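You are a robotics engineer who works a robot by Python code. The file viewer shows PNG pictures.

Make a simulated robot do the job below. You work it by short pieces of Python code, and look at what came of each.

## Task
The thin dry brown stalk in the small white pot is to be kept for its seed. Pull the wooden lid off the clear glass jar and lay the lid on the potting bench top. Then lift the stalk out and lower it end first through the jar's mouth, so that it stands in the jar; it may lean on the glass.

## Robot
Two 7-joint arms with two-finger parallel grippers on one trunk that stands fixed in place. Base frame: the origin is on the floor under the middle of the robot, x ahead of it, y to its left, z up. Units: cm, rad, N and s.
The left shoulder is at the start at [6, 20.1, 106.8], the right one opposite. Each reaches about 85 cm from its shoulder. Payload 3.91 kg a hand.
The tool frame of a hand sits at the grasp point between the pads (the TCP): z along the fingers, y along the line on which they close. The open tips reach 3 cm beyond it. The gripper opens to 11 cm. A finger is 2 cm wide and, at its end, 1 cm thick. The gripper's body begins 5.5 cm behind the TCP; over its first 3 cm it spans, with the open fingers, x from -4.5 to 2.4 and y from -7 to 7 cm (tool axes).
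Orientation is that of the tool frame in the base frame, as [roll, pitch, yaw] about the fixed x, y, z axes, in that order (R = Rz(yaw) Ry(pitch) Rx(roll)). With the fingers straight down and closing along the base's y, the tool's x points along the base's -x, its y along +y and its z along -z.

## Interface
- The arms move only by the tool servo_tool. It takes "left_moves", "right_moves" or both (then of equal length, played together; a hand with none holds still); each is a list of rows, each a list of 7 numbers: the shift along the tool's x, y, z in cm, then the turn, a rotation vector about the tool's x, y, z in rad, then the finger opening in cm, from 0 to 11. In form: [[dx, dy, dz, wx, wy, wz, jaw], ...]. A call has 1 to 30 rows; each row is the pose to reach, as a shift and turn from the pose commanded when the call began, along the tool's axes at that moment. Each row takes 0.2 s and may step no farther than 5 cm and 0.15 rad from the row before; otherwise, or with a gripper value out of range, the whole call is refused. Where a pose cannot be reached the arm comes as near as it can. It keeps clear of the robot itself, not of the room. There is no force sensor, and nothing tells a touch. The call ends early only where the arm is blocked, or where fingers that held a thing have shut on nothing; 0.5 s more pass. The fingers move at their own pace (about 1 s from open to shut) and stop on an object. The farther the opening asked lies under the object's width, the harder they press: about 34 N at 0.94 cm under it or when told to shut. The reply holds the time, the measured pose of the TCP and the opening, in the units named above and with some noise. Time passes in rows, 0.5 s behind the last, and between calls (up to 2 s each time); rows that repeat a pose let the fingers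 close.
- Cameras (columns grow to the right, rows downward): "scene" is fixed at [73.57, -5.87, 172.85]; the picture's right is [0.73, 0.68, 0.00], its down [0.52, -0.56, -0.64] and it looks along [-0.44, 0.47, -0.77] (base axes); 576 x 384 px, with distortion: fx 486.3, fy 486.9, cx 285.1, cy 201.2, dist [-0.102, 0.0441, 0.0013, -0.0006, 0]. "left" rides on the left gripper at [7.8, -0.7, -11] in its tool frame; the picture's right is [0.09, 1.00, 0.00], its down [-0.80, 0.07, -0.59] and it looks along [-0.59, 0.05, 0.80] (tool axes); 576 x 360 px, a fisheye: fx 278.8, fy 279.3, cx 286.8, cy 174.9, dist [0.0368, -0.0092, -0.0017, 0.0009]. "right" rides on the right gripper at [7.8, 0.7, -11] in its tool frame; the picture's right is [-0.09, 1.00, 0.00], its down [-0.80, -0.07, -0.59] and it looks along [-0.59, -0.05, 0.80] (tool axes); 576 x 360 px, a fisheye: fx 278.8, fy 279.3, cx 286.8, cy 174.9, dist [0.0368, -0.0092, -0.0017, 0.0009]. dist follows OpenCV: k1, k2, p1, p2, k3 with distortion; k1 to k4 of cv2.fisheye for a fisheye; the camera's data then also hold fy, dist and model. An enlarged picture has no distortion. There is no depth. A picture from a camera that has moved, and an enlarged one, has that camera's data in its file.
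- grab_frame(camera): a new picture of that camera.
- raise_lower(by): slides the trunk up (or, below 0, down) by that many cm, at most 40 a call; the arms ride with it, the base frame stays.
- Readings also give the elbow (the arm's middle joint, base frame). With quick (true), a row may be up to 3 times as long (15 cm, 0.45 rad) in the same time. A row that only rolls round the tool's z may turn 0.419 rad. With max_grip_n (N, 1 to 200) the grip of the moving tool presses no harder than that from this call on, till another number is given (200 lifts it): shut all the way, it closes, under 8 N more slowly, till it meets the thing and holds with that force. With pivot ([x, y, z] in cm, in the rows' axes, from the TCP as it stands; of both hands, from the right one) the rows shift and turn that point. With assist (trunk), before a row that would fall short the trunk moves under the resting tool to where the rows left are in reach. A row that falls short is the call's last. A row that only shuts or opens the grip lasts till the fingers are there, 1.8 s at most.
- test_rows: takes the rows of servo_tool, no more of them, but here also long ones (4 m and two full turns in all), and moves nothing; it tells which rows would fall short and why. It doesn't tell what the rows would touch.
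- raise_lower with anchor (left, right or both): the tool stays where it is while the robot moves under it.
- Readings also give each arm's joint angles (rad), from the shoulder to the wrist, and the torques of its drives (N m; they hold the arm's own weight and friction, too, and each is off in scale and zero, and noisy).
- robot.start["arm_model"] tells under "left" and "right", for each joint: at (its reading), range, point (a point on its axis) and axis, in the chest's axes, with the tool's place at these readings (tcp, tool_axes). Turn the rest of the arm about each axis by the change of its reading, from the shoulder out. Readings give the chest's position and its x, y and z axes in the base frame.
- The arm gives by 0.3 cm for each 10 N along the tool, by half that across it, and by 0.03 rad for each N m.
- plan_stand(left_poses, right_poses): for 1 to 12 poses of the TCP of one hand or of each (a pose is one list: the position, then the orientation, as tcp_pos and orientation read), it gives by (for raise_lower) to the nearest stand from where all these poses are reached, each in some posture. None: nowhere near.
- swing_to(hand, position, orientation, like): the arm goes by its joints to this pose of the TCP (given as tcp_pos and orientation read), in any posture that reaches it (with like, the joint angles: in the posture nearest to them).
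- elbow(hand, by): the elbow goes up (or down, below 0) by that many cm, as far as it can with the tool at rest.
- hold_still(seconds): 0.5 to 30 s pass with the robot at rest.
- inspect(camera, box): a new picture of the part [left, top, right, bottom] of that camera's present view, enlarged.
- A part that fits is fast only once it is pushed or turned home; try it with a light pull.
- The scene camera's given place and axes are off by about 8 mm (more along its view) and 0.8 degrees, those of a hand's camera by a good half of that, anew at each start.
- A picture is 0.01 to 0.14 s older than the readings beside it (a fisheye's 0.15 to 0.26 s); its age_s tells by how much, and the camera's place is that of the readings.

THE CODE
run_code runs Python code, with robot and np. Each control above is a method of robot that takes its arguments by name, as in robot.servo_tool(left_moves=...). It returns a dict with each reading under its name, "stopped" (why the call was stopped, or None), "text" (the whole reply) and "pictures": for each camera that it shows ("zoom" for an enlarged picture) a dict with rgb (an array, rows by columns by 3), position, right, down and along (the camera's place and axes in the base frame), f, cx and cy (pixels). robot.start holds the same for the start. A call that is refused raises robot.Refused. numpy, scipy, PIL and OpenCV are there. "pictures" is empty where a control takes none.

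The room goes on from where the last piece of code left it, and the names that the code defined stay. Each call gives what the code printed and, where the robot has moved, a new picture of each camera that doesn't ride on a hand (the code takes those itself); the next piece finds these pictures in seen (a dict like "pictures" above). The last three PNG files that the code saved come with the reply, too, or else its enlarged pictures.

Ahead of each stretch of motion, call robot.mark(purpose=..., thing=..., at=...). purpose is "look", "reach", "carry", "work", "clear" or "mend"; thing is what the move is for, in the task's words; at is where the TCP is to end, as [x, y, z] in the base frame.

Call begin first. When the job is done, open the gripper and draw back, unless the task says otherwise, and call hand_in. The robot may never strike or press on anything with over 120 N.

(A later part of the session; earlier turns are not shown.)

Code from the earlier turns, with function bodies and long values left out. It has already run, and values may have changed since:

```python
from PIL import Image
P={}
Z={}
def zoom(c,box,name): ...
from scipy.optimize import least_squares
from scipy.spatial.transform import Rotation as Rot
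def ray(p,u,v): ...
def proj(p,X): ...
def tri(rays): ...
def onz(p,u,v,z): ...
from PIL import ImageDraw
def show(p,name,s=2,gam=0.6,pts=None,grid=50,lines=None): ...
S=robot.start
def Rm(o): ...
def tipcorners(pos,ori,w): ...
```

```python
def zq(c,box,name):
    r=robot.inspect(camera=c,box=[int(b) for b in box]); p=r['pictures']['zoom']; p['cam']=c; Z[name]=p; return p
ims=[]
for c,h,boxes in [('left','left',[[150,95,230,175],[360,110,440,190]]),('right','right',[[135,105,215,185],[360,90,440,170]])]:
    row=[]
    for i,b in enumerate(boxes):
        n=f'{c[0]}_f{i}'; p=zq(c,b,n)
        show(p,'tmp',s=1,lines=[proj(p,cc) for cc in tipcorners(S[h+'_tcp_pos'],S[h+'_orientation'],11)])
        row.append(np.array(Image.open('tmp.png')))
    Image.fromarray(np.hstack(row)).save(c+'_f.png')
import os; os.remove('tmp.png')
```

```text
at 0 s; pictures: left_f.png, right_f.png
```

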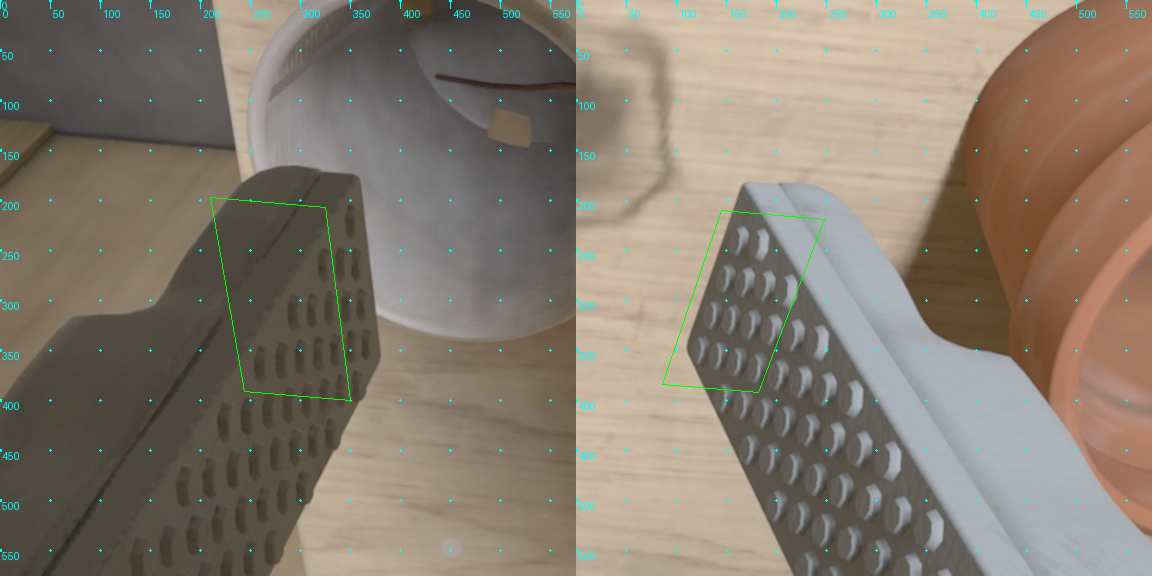

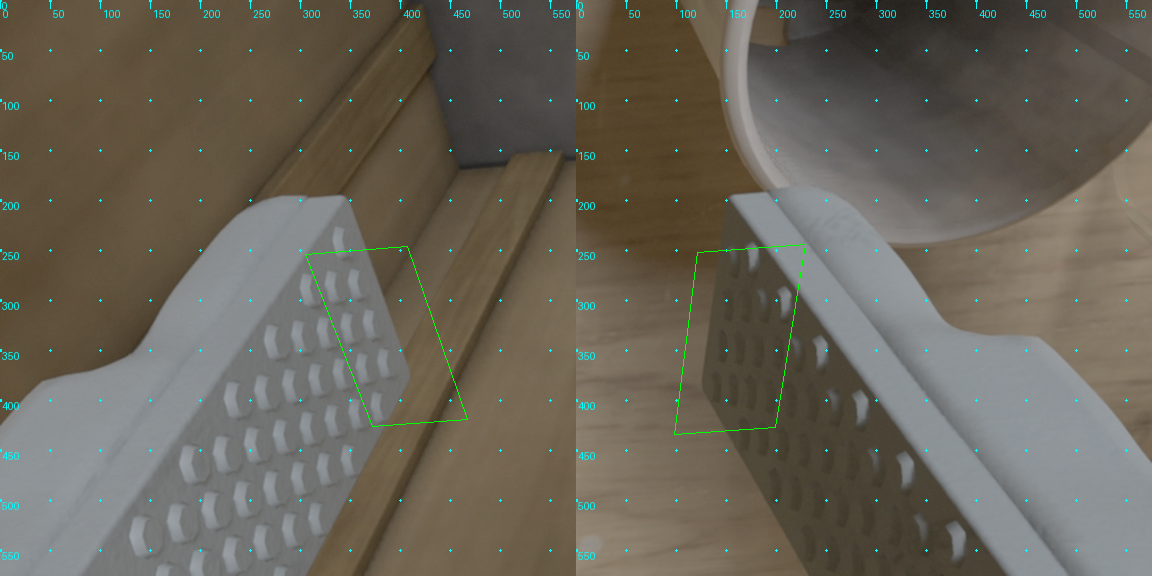

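```python
for n,p in Z.items():
    p['cam']={'s':'scene','l':'left','r':'right'}[n[0]]
for c in P: P[c]['cam']=c; Z[c+'0']=P[c]
MOUNT={'left':(np.array([7.8,-0.7,-11.]),),'right':(np.array([7.8,0.7,-11.]),)}
def camR(p): return np.stack([p['right'],p['down'],p['along']],1).astype(float)
def orth(R):
    u,s,vt=np.linalg.svd(R); return u@vt
MR={h:orth(Rm(S[h+'_orientation']).T@camR(P[h])) for h in ('left','right')}
MT={h:Rm(S[h+'_orientation']).T@(P[h]['position']-np.array(S[h+'_tcp_pos'])) for h in ('left','right')}
print(MT,MR)
CAL={c:np.zeros(6) for c in ('scene','left','right')}
def corr(p,cal=None):
    cal=cal or CAL
    e=cal[p['cam']]; R=orth(camR(p)); R2=R@Rot.from_rotvec(e[3:]).as_matrix()
    q=dict(p); q['position']=np.array(p['position'])+R@e[:3]; q['right'],q['down'],q['along']=R2.T
    return q
def toolpose(p):
    h=p['cam']; R=orth(camR(p))@MR[h].T; return np.array(p['position'])-R@MT[h],R
H=lambda L:[((x-0.5)/2,(y-0.5)/2) for x,y in L]
h1=lambda x,y:((x-0.5)/2,(y-0.5)/2)
known=[]
def addtip(n,h,pose,loc,uv,sig=0.06):
    known.append((n,pose[0]+pose[1]@np.array(loc),uv,sig))
Lp=(np.array(S['left_tcp_pos']),Rm(S['left_orientation'])); Rp=(np.array(S['right_tcp_pos']),Rm(S['right_orientation']))
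for n,loc,uv in [('l_f0',(1,-5.5,3),(359,175)),('l_f0',(-1,-5.5,3),(381,355)),('l_f1',(1,5.5,3),(168,182)),('l_f1',(-1,5.5,3),(110,347)),
                 ('r_f0',(1,-5.5,3),(345,196)),('r_f0',(-1,-5.5,3),(410,376)),('r_f1',(1,5.5,3),(154,195)),('r_f1',(-1,5.5,3),(126,387))]:
    addtip(n,None,toolpose(Z[n]),loc,uv,0.03)
for loc,uv in [((1,5.5,3),(741,313)),((-1,5.5,3),(824,358)),((-1,-5.5,3),(323,696))]: addtip('s_lf',None,Lp,loc,h1(*uv),0.12)
for loc,uv in [((-1,5.5,3),(900,319)),((-1,-5.5,3),(425,688))]: addtip('s_rf',None,Rp,loc,h1(*uv),0.12)
marks={'spot1':[('s_pot',h1(423,597)),('l_pot',h1(468,295)),('r_pot',h1(142,431))],
 'spot2':[('s_jar',h1(266,319)),('left0',(301,74.7)),('r_jar',h1(336,123))],
 'spot3':[('s_edge',h1(851,94)),('left0',(390.5,31.3))],
 'corner':[('s_edge',h1(186,650)),('left0',(174.3,9.7))],
 'knot':[('l_jar',h1(963,356)),('r_jar',h1(463,473))],
 'top':[('s_pot',h1(633,217)),('r_pot',h1(831,550)),('l_pot',h1(860,600))],
 'kink':[('s_pot',h1(623,243)),('r_pot',h1(775,541)),('l_pot',h1(832,574))]}
onbench=['spot1','spot2','spot3','corner','knot']
circles={'lidtop':[('s_jar',H([(570,76),(480,98),(660,100),(730,160),(749,225),(590,358),(500,338),(680,331),(430,280),(408,205),(430,140)])),
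   ('l_jar',H([(590,590),(460,614),(720,612),(288,820),(883,820),(580,1061),(400,1012),(760,1016),(320,930),(850,925)])),
   ('r_jar',H([(720,568),(600,605),(480,700),(400,850),(520,925),(680,877),(800,790),(874,660)]))],
 'lidbot':[('s_jar',H([(585,390),(500,370),(670,370)])),('l_jar',H([(595,541),(470,560),(720,562)])),('r_jar',H([(536,602),(640,558),(430,678),(372,755)]))],
 'rim':[('s_pot',H([(585,167),(480,191),(400,262),(364,360),(400,470),(470,523),(560,545),(660,524),(750,463),(791,350),(760,255),(680,189)])),
   ('l_pot',H([(520,353),(400,372),(290,444),(215,630),(650,1033),(520,1012),(800,997),(900,905),(945,750),(900,590),(780,447),(650,376)])),
   ('r_pot',H([(670,346),(800,380),(880,460),(918,590),(880,745),(760,900),(620,985),(490,1010),(231,780),(270,620),(380,468),(520,375),(265,905)]))],
 'potbase':[('s_pot',H([(595,677),(520,659),(670,656),(720,610)])),('l_pot',H([(690,236),(600,256),(800,263),(900,355)])),('r_pot',H([(390,330),(280,368),(190,458),(151,585)]))],
 'jarbase':[('l_jar',H([(570,125),(450,160),(690,157),(372,235),(765,228)])),('s_jar',H([(540,655),(440,620),(630,620)]))]}
C0={'lidtop':[49,35.5,105.6,4.8],'lidbot':[49,35.5,104,4.8],'rim':[43,21,99.5,5],'potbase':[43,21,88,3.5],'jarbase':[49,35.5,88,4.8]}
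def solve(verbose=True):
    mk=list(marks); ck=list(circles)
    x0=np.concatenate([CAL[c] for c in ('scene','left','right')]+[tri([ray(corr(Z[n]),*uv) for n,uv in marks[k]])[0] for k in mk]+[C0[k] for k in ck]+[[88.]])
    def unpack(x):
        cal={c:x[6*i:6*i+6] for i,c in enumerate(('scene','left','right'))}
        M={k:x[18+3*i:21+3*i] for i,k in enumerate(mk)}; o=18+3*len(mk)
        C={k:x[o+4*i:o+4*i+4] for i,k in enumerate(ck)}
        return cal,M,C,x[-1]
    loc={}
    def lr(n,uv):
        if (n,uv) not in loc:
            o,d=ray(Z[n],*uv); loc[(n,uv)]=np.linalg.solve(camR(Z[n]),d)
        return loc[(n,uv)]
    def f(x,dbg=False):
        cal,M,C,zb=unpack(x); r=[]; Q={}
        def rr(n,uv):
            if n not in Q: q=corr(Z[n],cal); Q[n]=(q['position'],camR(q))
            return Q[n][0],Q[n][1]@lr(n,uv)
        for c,(a,b) in {'scene':(0.6,0.01),'left':(0.3,0.006),'right':(0.3,0.006)}.items():
            r+=list(cal[c][:3]/a)+list(cal[c][3:]/b)
        for n,X,uv,s in known:
            o,d=rr(n,uv); e=np.cross(X-o,d); r+=list(e/s)
            if dbg: print(n,round(np.linalg.norm(e),2),end='; ')
        for k in mk:
            for n,uv in marks[k]:
                o,d=rr(n,uv); e=np.cross(M[k]-o,d); r+=list(e/(0.15 if 'model' in Z[n] else 0.07))
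                if dbg: print(k,n,round(np.linalg.norm(e),2),end='; ')
            if k in onbench: r.append((M[k][2]-zb)/0.03)
        for k in ck:
            c=C[k]
            for n,L in circles[k]:
                es=[]
                for uv in L:
                    o,d=rr(n,uv); X=o+d*(c[2]-o[2])/d[2]; es.append(np.hypot(*(X[:2]-c[:2]))-c[3])
                r+=list(np.array(es)/0.12)
                if dbg: print(k,n,round(np.sqrt(np.mean(np.square(es))),2),end='; ')
        r+=list((C['lidbot'][[0,1,3]]-C['lidtop'][[0,1,3]])/0.05)+list((C['jarbase'][:2]-C['lidtop'][:2])/0.1)+list((C['potbase'][:2]-C['rim'][:2])/0.1)
        r+=[(C['jarbase'][2]-zb-0.1)/0.1,(C['potbase'][2]-zb-0.1)/0.1]
        return np.array(r)
    s=least_squares(f,x0,loss='soft_l1',x_scale='jac')
    f(s.x,verbose); cal,M,C,zb=unpack(s.x)
    print()
    for c in cal: print(c,cal[c][:3],np.degrees(cal[c][3:]))
    for k in M: print(k,M[k])
    for k in C: print(k,C[k])
    print('bench',zb)
    return cal,M,C,zb
CAL,M,C,zb=solve()
```

```text
{'left': array([  7.94,  -0.74, -11.04]), 'right': array([  7.98,   0.87, -11.05])} {'left': array([[ 0.09, -0.8 , -0.59],
       [ 1.  ,  0.07,  0.05],
       [ 0.  , -0.59,  0.8 ]]), 'right': array([[-0.09, -0.8 , -0.59],
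       [ 1.  , -0.07, -0.05],
       [-0.  , -0.59,  0.8 ]])}
l_f0 0.07; l_f0 0.05; l_f1 0.04; l_f1 0.06; r_f0 0.05; r_f0 0.05; r_f1 0.03; r_f1 0.05; s_lf 0.15; s_lf 0.02; s_lf 0.11; s_rf 0.07; s_rf 0.12; spot1 s_pot 0.03; spot1 l_pot 0.02; spot1 r_pot 0.01; spot2 s_jar 0.02; spot2 left0 0.07; spot2 r_jar 0.04; spot3 s_edge 0.01; spot3 left0 0.04; corner s_edge 0.04; corner left0 0.25; knot l_jar 0.02; knot r_jar 0.03; top s_pot 0.04; top r_pot 0.02; top l_pot 0.05; kink s_pot 0.04; kink r_pot 0.04; kink l_pot 0.01; lidtop s_jar 0.07; lidtop l_jar 0.03; lidtop r_jar 0.11; lidbot s_jar 0.06; lidbot l_jar 0.04; lidbot r_jar 0.09; rim s_pot 0.06; rim l_pot 0.03; rim r_pot 0.06; potbase s_pot 0.03; potbase l_pot 0.03; potbase r_pot 0.04; jarbase l_jar 0.03; jarbase s_jar 0.07; 
scene [-0.1   0.62 -0.2 ] [-0.39 -0.11  0.49]
left [-0.16  0.25 -0.14] [-0.39 -0.29 -0.33]
right [-0.02  0.34  1.16] [ 0.16  0.51 -0.06]
spot1 [40.62 15.81 87.81]
spot2 [38.33 35.08 87.81]
spot3 [27.24 50.8  87.81]
corner [26.91 10.2  87.81]
knot [49.53 43.63 87.81]
top [41.08 23.97 97.91]
kink [41.07 23.49 97.16]
lidtop [ 49.98  35.07 105.58   4.89]
lidbot [ 50.01  35.06 104.17   4.91]
rim [42.99 20.03 98.61  5.24]
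potbase [43.03 20.03 87.92  3.79]
jarbase [49.99 35.05 87.9   4.92]
bench 87.8109613988259
at 0 s; pictures: none, as the robot has not moved
```

```python
MT={'left':np.array([7.8,-0.7,-11.]),'right':np.array([7.8,0.7,-11.])}
# more readings to average noise
rs=[robot.grab_frame(camera=c) for c in ['left','right']*3]
for r in rs:
    c=list(r['pictures'])[0]; p=r['pictures'][c]; p['cam']=c
    print(c,r.get(c+'_tcp_pos'),toolpose(p)[0],p['position'],Rot.from_matrix(toolpose(p)[1]).as_euler('xyz').round(4).tolist(), r.get('t'))
def onplane(p,uv,X0,n):
    o,d=ray(corr(p),*uv); return o+d*((np.array(X0)-o)@n)/(d@n)
# gripper outline, right hand
for uv,xt in [((578,398),-4.5),((727,290),-4.5),((530,300),-4.5),((307,493),-1.5),((307,493),-2.4),((265,417),-2.4)]:
    X=onplane(Z['s_rf'],h1(*uv),Rp[0]+Rp[1][:,0]*xt,Rp[1][:,0]); print(uv,Rp[1].T@(X-Rp[0]))
for uv,xt in [((648,157),-4.5),((332,254),-1.5),((203,343),-1.1),((262,308),-1.1),((243,588),-1),((884,165),-1),((862,210),-1),((863,320),-1)]:
    X=onplane(Z['s_lf'],h1(*uv),Lp[0]+Lp[1][:,0]*xt,Lp[1][:,0]); print(uv,Lp[1].T@(X-Lp[0]))
print('foot',onz(corr(Z['l_pot']),*h1(558,552),88.3))
print('terracotta',onz(corr(P['scene']),413,183,87.8),onz(corr(P['scene']),422,146,100), 'edge',onz(corr(P['scene']),245,383,87.8),onz(corr(P['right']),333,205,87.8),'trowel',onz(corr(P['scene']),480,220,88))
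def Rside(psi,beta):
    psi,beta=np.radians([psi,beta])
    z=np.array([np.cos(psi)*np.cos(beta),np.sin(psi)*np.cos(beta),-np.sin(beta)]); y=np.array([-np.sin(psi),np.cos(psi),0]); return np.stack([np.cross(y,z),y,z],1)
def eul(R): return Rot.from_matrix(R).as_euler('xyz').tolist()
J=np.array([50.0,35.05])
for psi in (10,20):
    R=Rside(psi,15); g=np.r_[J,98.5]-1.8*R[:,2]
    print(robot.plan_stand(right_poses=[list(g)+eul(R),list(g-8*R[:,2])+eul(R)],left_poses=[[50,35,107.4]+eul(Rside(20,90)),[60,21,92]+eul(Rside(70,90)),[42,22,98]+eul(Rside(117,102)),[49,37,99]+eul(Rside(117,90))])['text'])
```

```text
left None [ 30.69  32.18 129.62] [ 22.87  31.48 140.6 ] [-3.141, 0.002, -3.141] None
right None [ 37.57   2.3  123.46] [ 29.79   3.01 134.47] [-3.14, -0.002, -3.141] None
left None [ 30.69  32.18 129.62] [ 22.87  31.48 140.6 ] [-3.141, 0.002, -3.141] None
right None [ 37.57   2.3  123.46] [ 29.79   3.01 134.47] [-3.14, -0.002, -3.141] None
left None [ 30.69  32.18 129.62] [ 22.87  31.48 140.6 ] [-3.141, 0.002, -3.141] None
right None [ 37.57   2.3  123.46] [ 29.79   3.01 134.47] [-3.14, -0.002, -3.141] None
(578, 398) [-4.5  -1.52 -6.23]
(727, 290) [-4.5   1.46 -6.15]
(530, 300) [-4.5  -1.46 -9.09]
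(307, 493) [-1.5  -5.41 -4.57]
(307, 493) [-2.4  -5.5  -5.73]
(265, 417) [-2.4  -5.37 -7.95]
(648, 157) [-4.5  -1.56 -6.06]
(332, 254) [-1.5  -4.84 -4.78]
(203, 343) [-1.1  -6.97 -4.26]
(262, 308) [-1.1  -5.87 -4.24]
(243, 588) [-1.   -6.81  0.21]
(884, 165) [-1.    7.    0.09]
(862, 210) [-1.    6.47  0.66]
(863, 320) [-1.    6.47  2.79]
foot [44.79 17.12 88.3 ]
terracotta [44.24 69.14 87.8 ] [ 44.06  68.69 100.  ] edge [48.61  9.82 87.8 ] [73.57 10.12 87.8 ] trowel [61.48 69.87 88.  ]
by: 0.0
by: 0.0
at 0 s; pictures: scene
```

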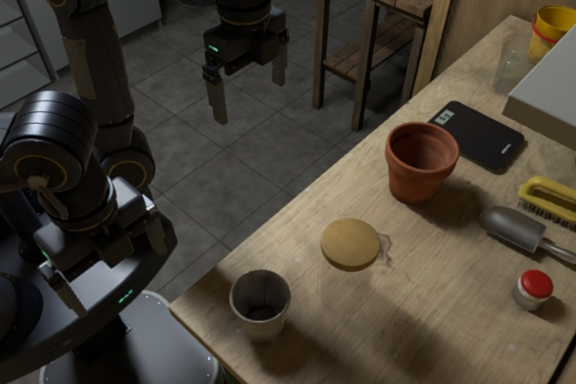

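```python
tips=[('l_f0',(1,-5.5,3),(359,175)),('l_f0',(-1,-5.5,3),(381,355)),('l_f1',(1,5.5,3),(168,182)),('l_f1',(-1,5.5,3),(110,347)),
 ('r_f0',(1,-5.5,3),(345,196)),('r_f0',(-1,-5.5,3),(410,376)),('r_f1',(1,5.5,3),(154,195)),('r_f1',(-1,5.5,3),(126,387))]
known=known[8:]
for n,loc,uv in tips: addtip(n,None,toolpose(Z[n]),loc,uv,0.03)
CAL,M,C,zb=solve(False)
from scipy.spatial.transform import Slerp
CMD={'left':(np.array([30.76,32.2,129.6]),Lp[1]),'right':(np.array([37.66,2.2,123.43]),Rp[1])}
def bez(pts,s):
    pts=[np.array(p,float) for p in pts]
    while len(pts)>1: pts=[(1-s)*a+s*b for a,b in zip(pts,pts[1:])]
    return pts[0]
ease=lambda t:t*t*(3-2*t)
def path(start,ctrl,R1,n,j0,j1,rend=1.0,rstart=0.0):
    sl=Slerp([0,1],Rot.from_matrix([start[1],R1])); out=[]
    for i in range(1,n+1):
        t=i/n; s=0.25*t+0.75*ease(t); tr=min(1,max(0,(t-rstart)/(rend-rstart)))
        out.append((bez([start[0]]+list(ctrl),s),sl(0.4*tr+0.6*ease(tr)).as_matrix(),j0+(j1-j0)*min(1,t*1.5)))
    return out
def rows(h,poses,start=None):
    p0,R0=start or CMD[h]
    return [[float(v) for v in np.r_[R0.T@(p-p0),Rot.from_matrix(R0.T@R).as_rotvec(),j]] for p,R,j in poses]
LAST={}
def go(left=None,right=None,**kw):
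    a={}
    if left: a['left_moves']=rows('left',left)
    if right: a['right_moves']=rows('right',right)
    r=robot.servo_tool(**a,**kw); LAST.update(r)
    print(r['text'])
    for h,L in (('left',left),('right',right)):
        if L:
            CMD[h]=(L[-1][0],L[-1][1]) if not r['stopped'] else (np.array(r[h+'_tcp_pos']),Rm(r[h+'_orientation']))
            print(h,'err',np.array(r[h+'_tcp_pos'])-L[-1][0],Rot.from_matrix(Rm(r[h+'_orientation'])@L[-1][1].T).as_rotvec().round(3).tolist())
    return r
def boxpts(x,y,z,st=0.5):
    g=[np.linspace(a,b,max(2,int(abs(b-a)/st)+1)) for a,b in (x,y,z)]
    return np.stack(np.meshgrid(*g),-1).reshape(-1,3)
def handpts(j):
    L=[]
    for s in (-1,1):
        L+=[boxpts((-1,1),(s*j/2,s*(j/2+1)),(0.3,3),.25),boxpts((-1,1),(s*j/2,s*(j/2+1.5)),(-4.2,0.4),.25),boxpts((-1.2,1.2),(s*j/2,s*(j/2+1.5)),(-7,-4.2))]
    L+=[boxpts((-2.4,2.4),(-5.5,5.5),(-8,-5.5)),boxpts((-3.3,3.3),(-6.2,6.2),(-13,-8),1),boxpts((-4.5,-2),(-1.6,1.6),(-9.5,-6)),boxpts((5.3,10.3),(-3,3),(-14,-9),1),boxpts((-5,5),(-5.5,5.5),(-25,-13),1.5)]
    return np.vstack(L)
OBJ={'jar':(50,35.05,4.92,105.6),'pot':(43,20.03,5.25,98.8)}
def clear(poses):
    out={}
    for k,(x,y,r,zt) in OBJ.items():
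        ds=[]
        for p,R,j in poses:
            X=p+handpts(j)@R.T; dr=np.hypot(X[:,0]-x,X[:,1]-y)-r; dz=X[:,2]-zt
            ds.append(np.where((dr>0)&(dz>0),np.hypot(dr,dz),np.maximum(dr,dz)).min())
        out[k]=np.round(ds,1).tolist()
    out['minz']=round(min((p+handpts(j)@R.T)[:,2].min() for p,R,j in poses),1)
    return out
RJ=Rside(12,14); GJ=np.r_[J,98.0]-1.8*RJ[:,2]; PRE=GJ-6.8*RJ[:,2]
pr=path(CMD['right'],[[40,14,116],PRE+[-2,0,4],PRE],RJ,18,11,11,rend=0.9)
RL=Rside(20,90)
pl=path(CMD['left'],[[46,34.5,129],[50,35.05,122],[50,35.05,112]],RL,18,11,11)
pin=path((PRE,RJ),[GJ],RJ,6,11,11)
print(GJ,PRE,clear(pr+pin),clear(pl))
print(robot.test_rows(left_moves=rows('left',pl+[pl[-1]]*6),right_moves=rows('right',pr+pin)))
from scipy.spatial import cKDTree
print([round(cKDTree(a[0]+handpts(11)@a[1].T).query(b[0]+handpts(11)@b[1].T)[0].min(),1) for a,b in zip(pl+[(np.array([50,35.05,107.4]),RL,11)]*6,pr+pin)])
```

```text
scene [-0.12  0.7  -0.06] [-0.29 -0.1   0.48]
left [-0.25  0.14 -0.24] [-0.43 -0.11 -0.27]
right [0.18 0.19 1.02] [ 0.08  0.34 -0.05]
spot1 [40.51 15.91 87.79]
spot2 [38.23 35.17 87.79]
spot3 [27.11 50.91 87.79]
corner [26.81 10.3  87.78]
knot [49.47 43.73 87.79]
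top [40.97 24.05 97.92]
kink [40.97 23.57 97.17]
lidtop [ 49.88  35.13 105.58   4.89]
lidbot [ 49.91  35.12 104.19   4.91]
rim [42.88 20.12 98.62  5.24]
potbase [42.93 20.11 87.9   3.78]
jarbase [49.88 35.13 87.88  4.91]
bench 87.78817693758089
[48.29 34.69 98.44] [ 41.84  33.32 100.08] {'jar': [27.1, 25.7, 23.8, 21.4, 18.6, 15.5, 12.3, 9.2, 6.3, 4.1, 2.8, 2.4, 2.4, 2.6, 2.8, 2.8, 2.7, 2.6, 2.2, 1.5, 0.9, 0.6, 0.6, 0.6], 'pot': [22.1, 21.1, 19.7, 18.1, 16.4, 14.7, 12.8, 10.6, 8.6, 6.8, 5.1, 3.7, 2.5, 1.9, 1.7, 1.4, 1.2, 1.1, 1.1, 1.1, 1.1, 1.1, 1.1, 1.1], 'minz': np.float64(90.6)} {'jar': [24.5, 23.7, 22.8, 21.8, 20.8, 19.6, 18.5, 17.2, 15.8, 14.3, 12.6, 11.0, 9.3, 7.7, 6.3, 5.0, 4.1, 3.4], 'pot': [28.5, 28.2, 27.8, 27.3, 26.7, 26.0, 25.1, 24.0, 22.8, 21.4, 20.0, 18.6, 17.1, 15.7, 14.5, 13.5, 12.7, 12.2], 'minz': np.float64(109.0)}
{'stopped': None, 'text': 'every row is in reach', 'every row is in reach': '', 'pictures': {}}
[np.float64(15.8), np.float64(14.6), np.float64(13.2), np.float64(11.5), np.float64(9.7), np.float64(8.2), np.float64(7.6), np.float64(8.2), np.float64(9.3), np.float64(10.3), np.float64(11.6), np.float64(12.5), np.float64(12.5), np.float64(11.8), np.float64(11.0), np.float64(10.3), np.float64(9.7), np.float64(9.3), np.float64(5.0), np.float64(4.8), np.float64(4.8), np.float64(4.8), np.float64(4.8), np.float64(4.8)]
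at 0 s; pictures: scene
```

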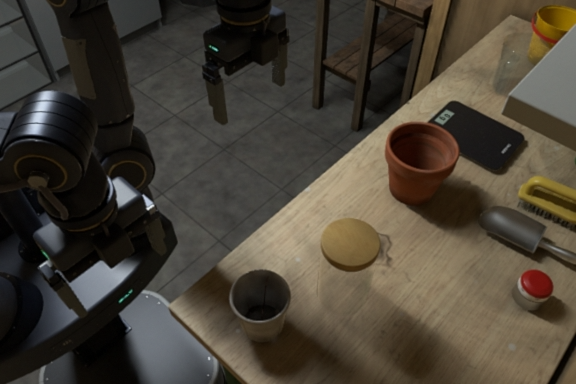

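```python
J=np.array([49.94,35.09])
RJ=Rside(7,14); GJ=np.r_[J,98.4]-1.8*RJ[:,2]; PRE=GJ-6.5*RJ[:,2]
pr=path(CMD['right'],[[39,12,117],PRE+[-2,0,5],PRE],RJ,18,11,11,rend=0.95)
pl=path(CMD['left'],[[46,34.5,129],[*J,122],[*J,111.5]],RL,18,11,11)
pin=path((PRE,RJ),[GJ],RJ,6,11,11)
print(clear(pr+pin))
t=robot.test_rows(left_moves=rows('left',pl+[pl[-1]]*6),right_moves=rows('right',pr+pin)); print(t['text'])
if t['text'].startswith('every'):
    robot.mark(purpose='reach',thing='clear glass jar and its wooden lid',at=[float(v) for v in PRE])
    r=go(left=pl,right=pr)
    for c in ('left','right'):
        p=robot.grab_frame(camera=c)['pictures'][c]; p['cam']=c; Z[c+'1']=p
    def circ(c,n=60): 
        a=np.linspace(0,2*np.pi,n); return np.stack([c[0]+c[3]*np.cos(a),c[1]+c[3]*np.sin(a),c[2]+0*a],1)
    for c in ('left','right'):
        show(Z[c+'1'],c,gam=0.8,lines=[proj(corr(Z[c+'1']),circ(C[k])) for k in C])
```

```text
{'jar': [27.3, 26.1, 24.3, 22.1, 19.5, 16.5, 13.3, 10.0, 7.0, 4.5, 2.7, 2.1, 2.1, 2.3, 2.5, 2.6, 2.5, 2.4, 2.1, 1.4, 0.8, 0.5, 0.5, 0.5], 'pot': [22.2, 21.3, 20.1, 18.6, 16.9, 15.3, 13.5, 11.6, 9.5, 7.7, 6.0, 4.5, 3.2, 2.5, 2.5, 2.2, 2.1, 2.0, 2.0, 2.0, 2.0, 1.9, 1.9, 1.9], 'minz': np.float64(91.0)}
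every row is in reach
t: 5.2
left_tcp_pos: [49.94, 34.83, 111.73]
left_orientation: [3.14, 0.0, -2.79]
left_grip_width: 11.0
left_joint angles: [0.689, 0.525, 0.951, 1.253, -0.768, 1.63, 0.534]
left_joint torques: [-4.0, -13.71, 3.84, -4.52, 0.07, -0.06, 0.04]
left_elbow: [19.33, 40.31, 130.39]
right_tcp_pos: [41.92, 34.08, 100.58]
right_orientation: [-3.139, 1.331, -3.016]
right_grip_width: 11.0
right_joint angles: [-1.393, 1.382, -0.257, 1.182, -1.494, 0.997, 2.173]
right_joint torques: [-2.64, -19.23, -2.13, -5.75, -0.81, 0.59, 0.04]
right_elbow: [12.02, 8.24, 123.89]
left joints allow a turn about the tool's z of: [2.443, -0.524]
right joints allow a turn about the tool's z of: [0.175, -5.061]
trunk travel left (down, up): [-51.2, 7.8]
chest position: [0.11, 0.23, 106.69]
chest axes: [[1.0, 0.0, -0.0014], [0.0, 1.0, -0.0019], [0.0014, 0.0019, 1.0]]
left err [ 0.   -0.26  0.23] [0.001, 0.001, 0.003]
right err [-0.03 -0.03  0.17] [-0.0, -0.005, 0.001]
at 5 s; pictures: scene, left.png, right.png
```

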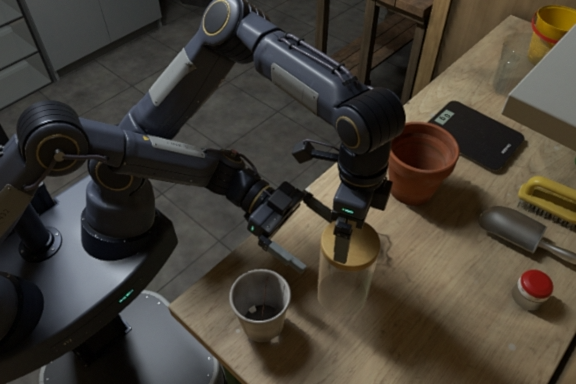

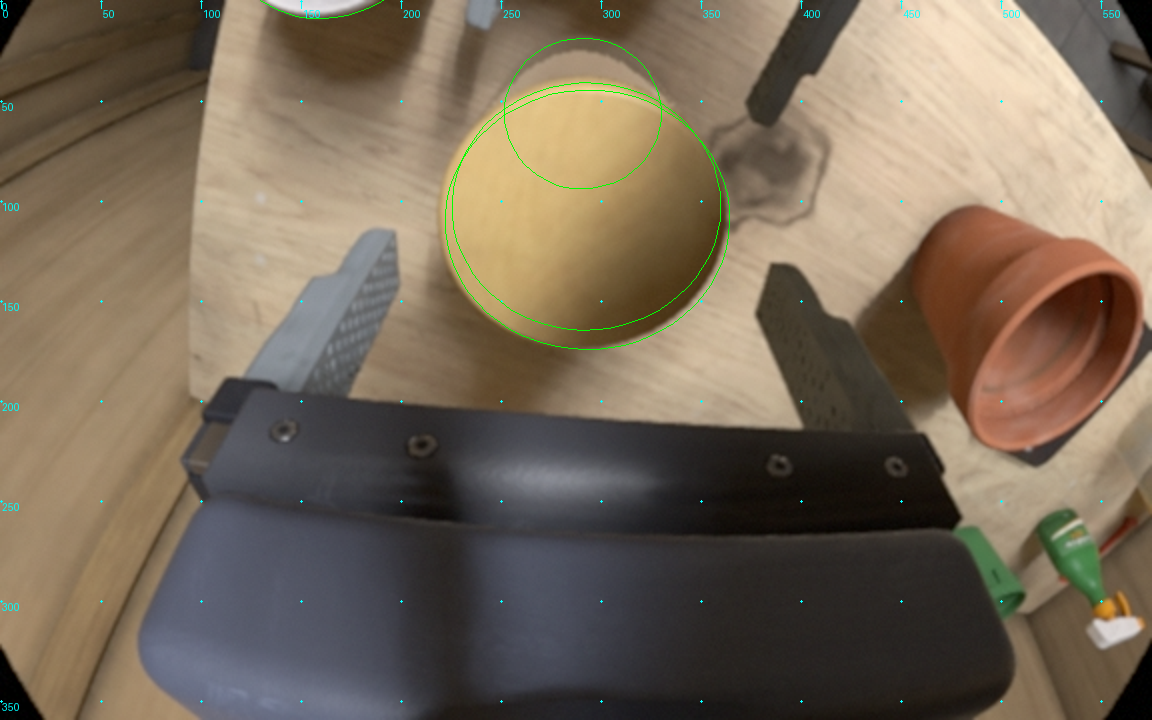

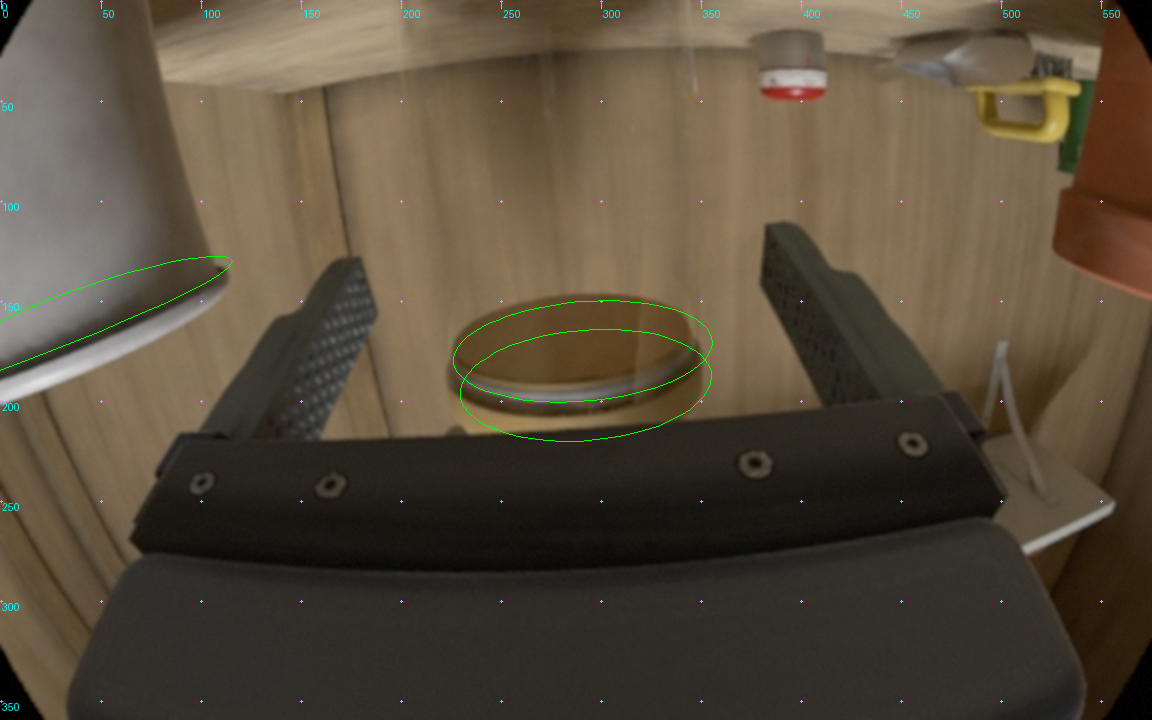

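```python
zq('left',[210,15,375,180],'l_lid1'); zq('right',[210,110,370,240],'r_lid1'); zq('scene',[220,180,420,350],'s_1')
for n in ['l_lid1','r_lid1','s_1']: show(Z[n],n,gam=0.7)
```

```text
at 5 s; pictures: l_lid1.png, r_lid1.png, s_1.png
```

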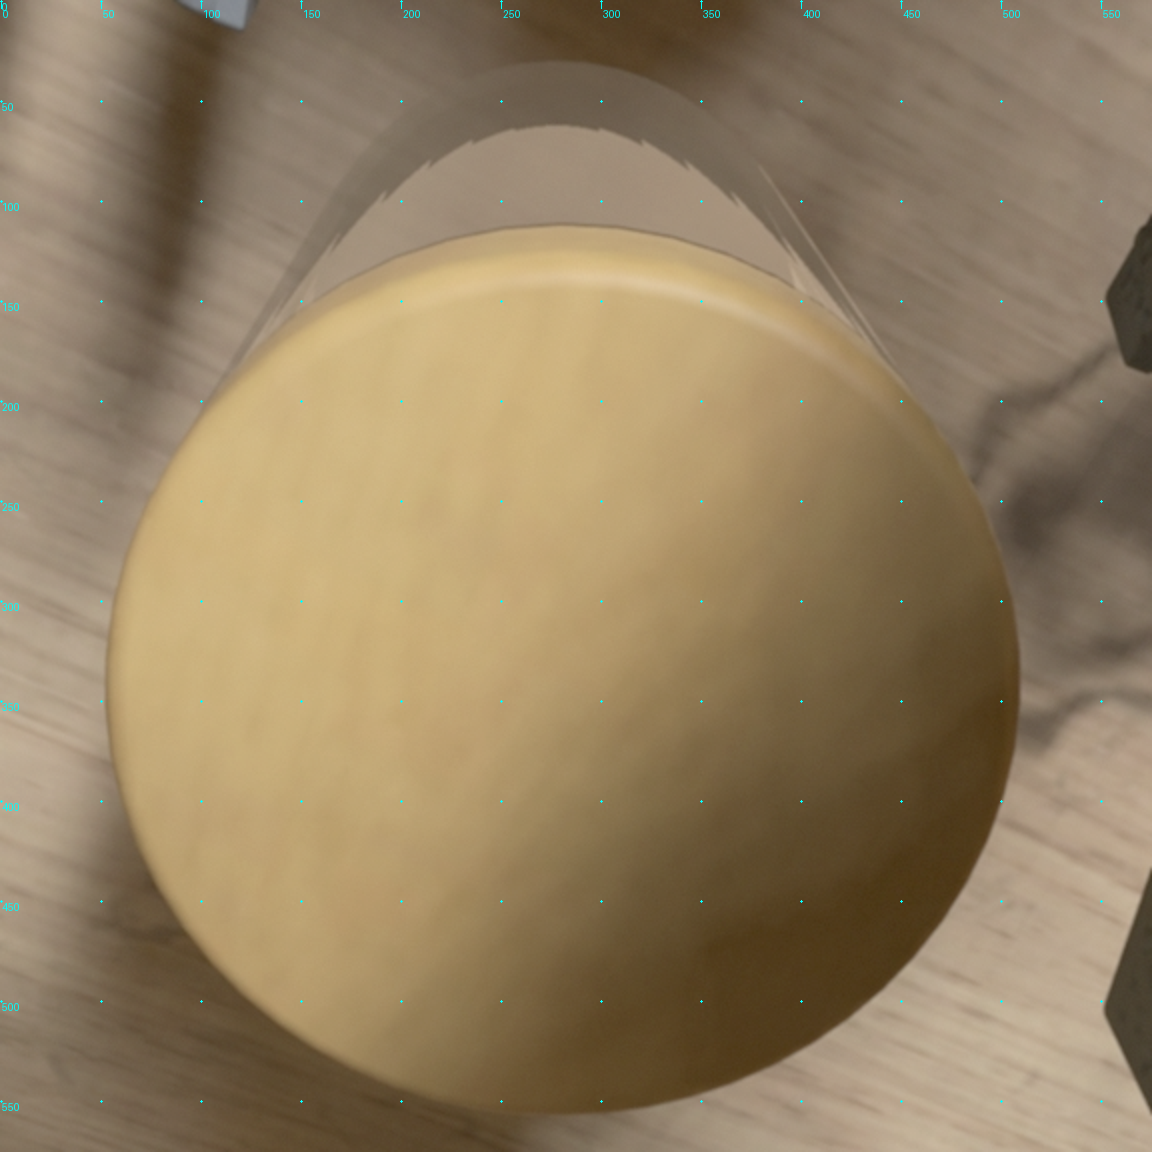

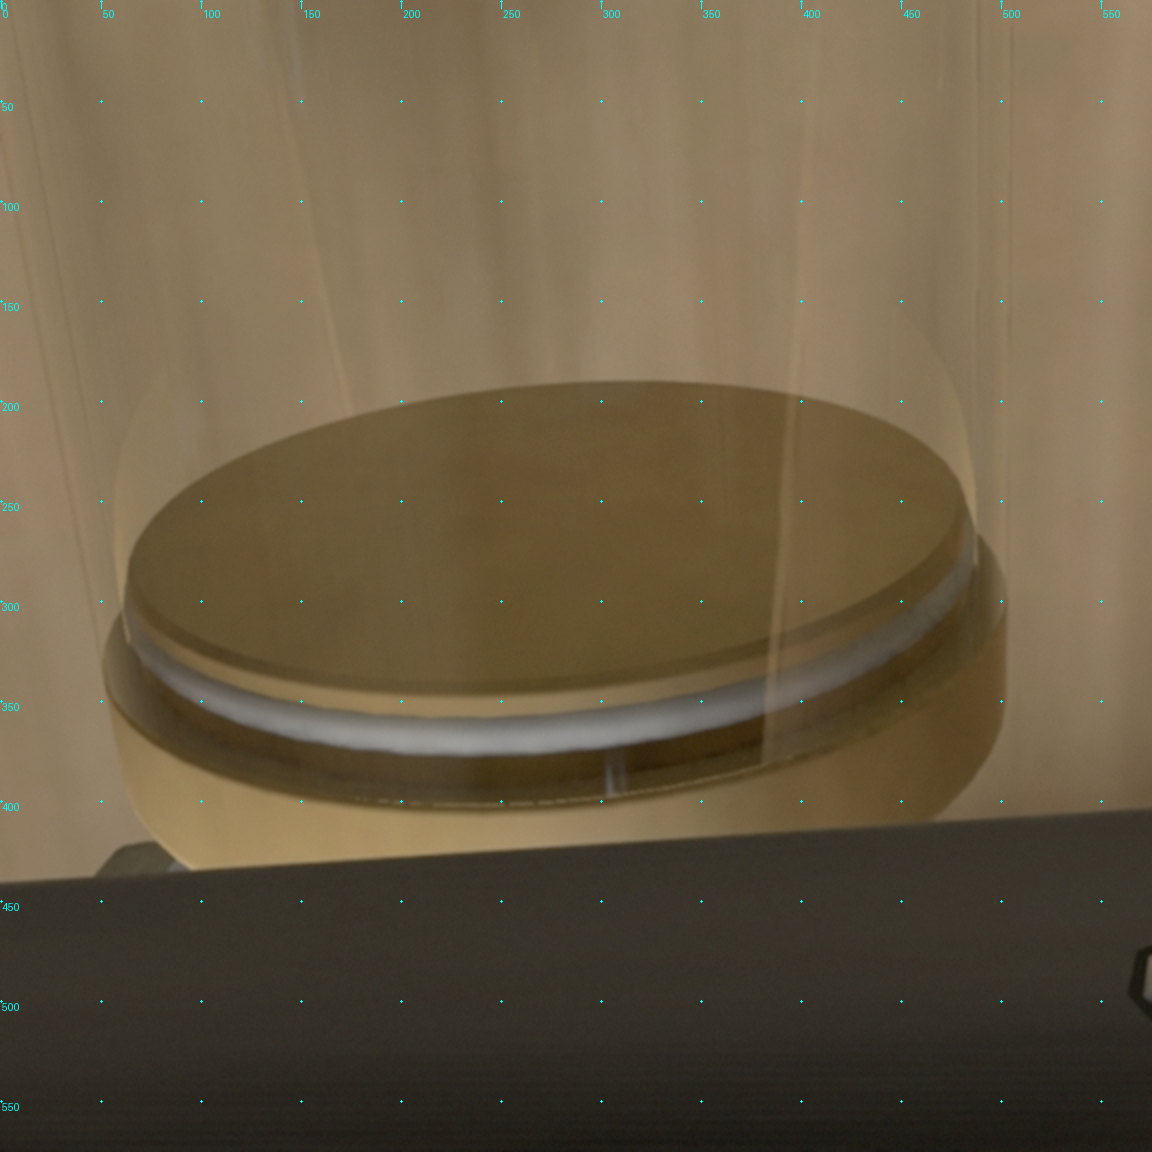

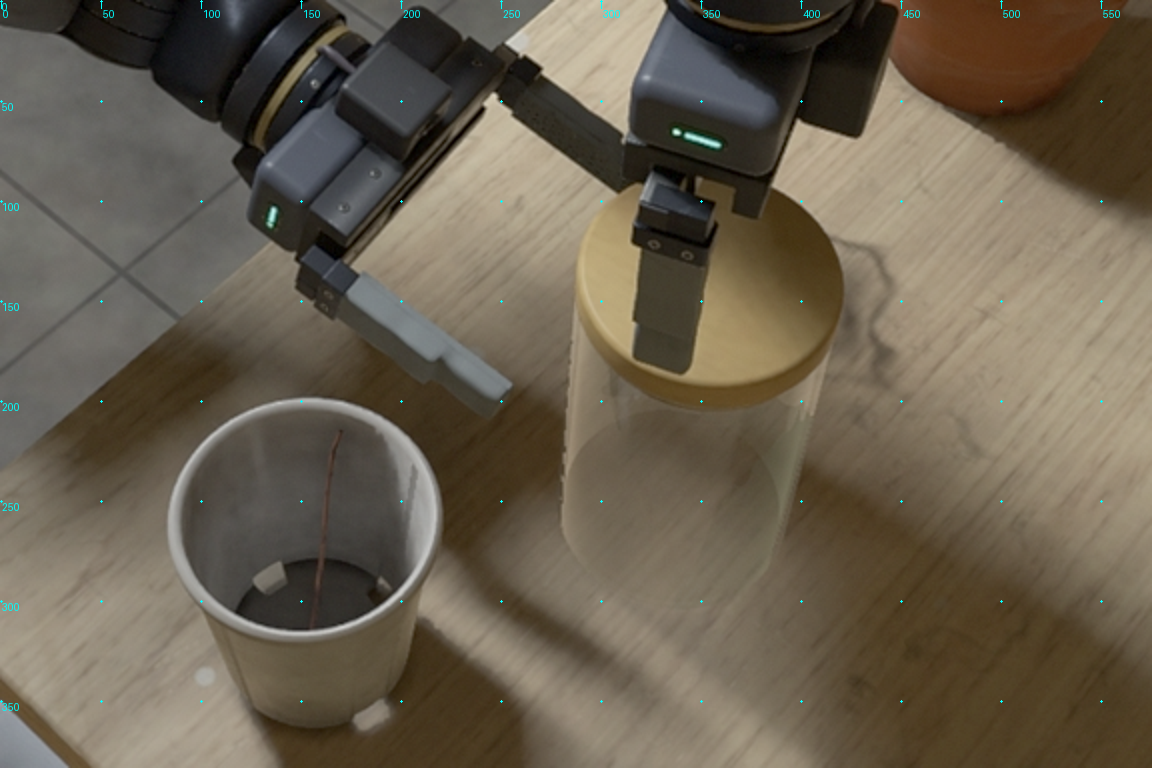

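```python
circles['lidtop'].append(('l_lid1',H([(106,680),(130,840),(220,985),(380,1083),(560,1114),(750,1074),(900,955),(995,820),(1020,680),(995,525),(135,530)])))
circles['lidbot'].append(('l_lid1',H([(565,224),(400,258),(740,262),(300,315),(840,325)])))
circles['lidbot'].append(('r_lid1',H([(102,665),(150,736),(300,794),(500,810),(700,781),(900,710),(1007,600)])))
circles['plug']=[('r_lid1',H([(128,570),(220,468),(400,404),(630,380),(830,404),(940,455),(962,500),(780,645),(620,683),(450,695),(250,668)]))]
C0['plug']=[50,35,103.3,4.4]
circles['jarbase'].append(('l_lid1',H([(560,60),(450,87),(680,93),(360,160)])))
circles['jarfloor']=[('l_lid1',H([(560,125),(470,143),(645,143),(385,197),(733,198)])),('s_1',H([(779,505),(765,462),(600,433),(573,480)]))]
C0['jarfloor']=[50,35,88.5,4.5]
circles['rim'].append(('right1',H([(229,278)])))
Rp1=(np.array(LAST['right_tcp_pos']),Rm(LAST['right_orientation'])); Lp1=(np.array(LAST['left_tcp_pos']),Rm(LAST['left_orientation']))
print(toolpose(Z['l_lid1'])[0],toolpose(Z['r_lid1'])[0])
# per-view estimate with known radius
def fitc(n,L,r,z0):
    q=corr(Z[n]); rr=[ray(q,*uv) for uv in L]
    def f(c):
        a=np.linspace(0,2*np.pi,2000); X=np.stack([c[0]+r*np.cos(a),c[1]+r*np.sin(a),c[2]+0*a],1)
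        out=[]
        for o,d in rr:
            e=np.linalg.norm(np.cross(X-o,d),axis=1).min(); Y=o+d*(c[2]-o[2])/d[2]
            out.append(e*np.sign(np.hypot(*(Y[:2]-c[:2]))-r))
        return out
    s=least_squares(f,[*J,z0],diff_step=1e-4); return s.x,np.abs(s.fun).max().round(2)
for r_ in (4.8,4.9,5.0):
    print(r_,fitc(*circles['lidtop'][-1],r_,105.6),fitc(*circles['lidbot'][-1],r_,104.2))
Cold=dict(C); CALold=dict(CAL)
keep={k:circles.pop(k) for k in ('plug','jarfloor')}; circles['rim'].pop()
CAL,M,C,zb=solve(True)
for r_ in (4.4,4.5,4.6): print('plug',fitc(*keep['plug'][0],r_,103.3))
print(fitc(*circles['lidtop'][-1],C['lidtop'][3],105.6),fitc(*circles['lidbot'][-1],C['lidbot'][3],104.2))
pl=path(CMD['left'],[[*J,107.4]],RL,6,11,11)
print(robot.test_rows(left_moves=rows('left',pl),right_moves=rows('right',pin))['text'])
```

```text
[ 49.79  34.91 111.64] [ 41.88  33.99 100.73]
4.8 (array([ 49.62,  34.79, 106.17]), np.float64(0.11)) (array([ 49.34,  34.74, 104.43]), np.float64(0.03))
4.9 (array([ 49.77,  34.86, 105.82]), np.float64(0.11)) (array([ 49.73,  34.76, 104.59]), np.float64(0.03))
5.0 (array([ 49.91,  34.94, 105.47]), np.float64(0.12)) (array([ 50.13,  34.79, 104.76]), np.float64(0.03))
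s_lf 0.09; s_lf 0.05; s_lf 0.13; s_rf 0.14; s_rf 0.06; l_f0 0.06; l_f0 0.06; l_f1 0.05; l_f1 0.05; r_f0 0.03; r_f0 0.07; r_f1 0.04; r_f1 0.03; spot1 s_pot 0.03; spot1 l_pot 0.01; spot1 r_pot 0.02; spot2 s_jar 0.03; spot2 left0 0.06; spot2 r_jar 0.02; spot3 s_edge 0.03; spot3 left0 0.14; corner s_edge 0.04; corner left0 0.26; knot l_jar 0.01; knot r_jar 0.01; top s_pot 0.03; top r_pot 0.01; top l_pot 0.04; kink s_pot 0.04; kink r_pot 0.02; kink l_pot 0.02; lidtop s_jar 0.07; lidtop l_jar 0.03; lidtop r_jar 0.11; lidtop l_lid1 0.06; lidbot s_jar 0.08; lidbot l_jar 0.07; lidbot r_jar 0.06; lidbot l_lid1 0.04; lidbot r_lid1 0.06; rim s_pot 0.05; rim l_pot 0.03; rim r_pot 0.05; potbase s_pot 0.03; potbase l_pot 0.04; potbase r_pot 0.04; jarbase l_jar 0.03; jarbase s_jar 0.06; jarbase l_lid1 0.02; 
scene [-0.06  0.94  0.18] [-0.08 -0.22  0.62]
left [-0.13  0.09 -0.26] [-0.64 -0.5  -0.28]
right [0.17 0.17 1.01] [-0.01  0.38  0.08]
spot1 [40.47 15.8  88.35]
spot2 [38.24 34.89 88.35]
spot3 [27.19 50.54 88.35]
corner [26.86 10.26 88.34]
knot [49.39 43.34 88.35]
top [40.94 23.91 98.27]
kink [40.94 23.42 97.53]
lidtop [ 49.81  34.87 105.88   4.87]
lidbot [ 49.83  34.83 104.62   4.93]
rim [42.84 20.   98.96  5.21]
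potbase [42.88 19.98 88.46  3.76]
jarbase [49.81 34.86 88.42  4.86]
bench 88.34669479786346
plug (array([ 49.42,  34.73, 103.57]), np.float64(0.03))
plug (array([ 49.86,  34.76, 103.73]), np.float64(0.03))
plug (array([ 50.3,  34.8, 103.9]), np.float64(0.04))
(array([ 49.74,  34.83, 105.94]), np.float64(0.12)) (array([ 49.85,  34.77, 104.64]), np.float64(0.03))
every row is in reach
at 5 s; pictures: scene
```

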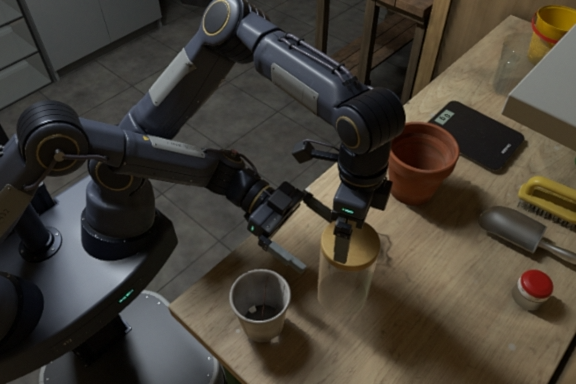

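```python
OFF={'left':toolpose(Z['l_lid1'])[0]-CMD['left'][0],'right':toolpose(Z['r_lid1'])[0]-CMD['right'][0]}
print(OFF)
for h in OFF: CMD[h]=(CMD[h][0]+OFF[h],CMD[h][1])
J=np.array([49.82,34.83])
GJ=np.r_[49.83,34.78,98.7]-1.8*RJ[:,2]
pin=path(CMD['right'],[GJ],RJ,7,11,11)
GL=np.array([49.79,34.86,107.75])
pl=path(CMD['left'],[GL],RL,7,11,11)
robot.mark(purpose='reach',thing='clear glass jar and its wooden lid',at=[float(v) for v in GJ])
r=go(left=pl+[pl[-1]],right=pin+[(GJ,RJ,8.6)])
zq('scene',[290,180,410,300],'s_2'); show(Z['s_2'],'s_2',gam=0.7)
for c in ('left','right'):
    p=robot.grab_frame(camera=c)['pictures'][c]; p['cam']=c; Z[c+'2']=p; show(p,c,gam=0.8)
```

```text
{'left': array([-0.15, -0.18,  0.14]), 'right': array([-0.06, -0.12,  0.32])}
t: 7.7
left_tcp_pos: [49.96, 34.89, 107.75]
left_orientation: [3.14, 0.0, -2.79]
left_grip_width: 11.0
left_joint angles: [0.719, 0.55, 0.922, 1.339, -0.78, 1.525, 0.555]
left_joint torques: [-4.35, -13.63, 3.53, -4.54, 0.0, -0.01, -0.01]
left_elbow: [19.36, 40.82, 129.76]
right_tcp_pos: [48.16, 34.56, 99.04]
right_orientation: [-3.136, 1.327, -3.015]
right_grip_width: 9.91
right_joint angles: [-1.279, 1.47, -0.286, 1.026, -1.515, 0.922, 2.114]
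right_joint torques: [-3.11, -20.09, -2.0, -6.12, -0.76, 0.68, 0.06]
right_elbow: [15.47, 8.92, 120.92]
left joints allow a turn about the tool's z of: [3.665, -2.618]
right joints allow a turn about the tool's z of: [0.873, -5.061]
trunk travel left (down, up): [-51.2, 7.8]
chest position: [0.14, 0.25, 106.69]
chest axes: [[1.0, 0.0, -0.0017], [0.0, 1.0, -0.0021], [0.0017, 0.0021, 1.0]]
left err [0.17 0.03 0.  ] [0.001, 0.001, 0.003]
right err [ 0.06 -0.01 -0.1 ] [-0.001, -0.001, -0.001]
at 8 s; pictures: scene, s_2.png, left.png, right.png
```

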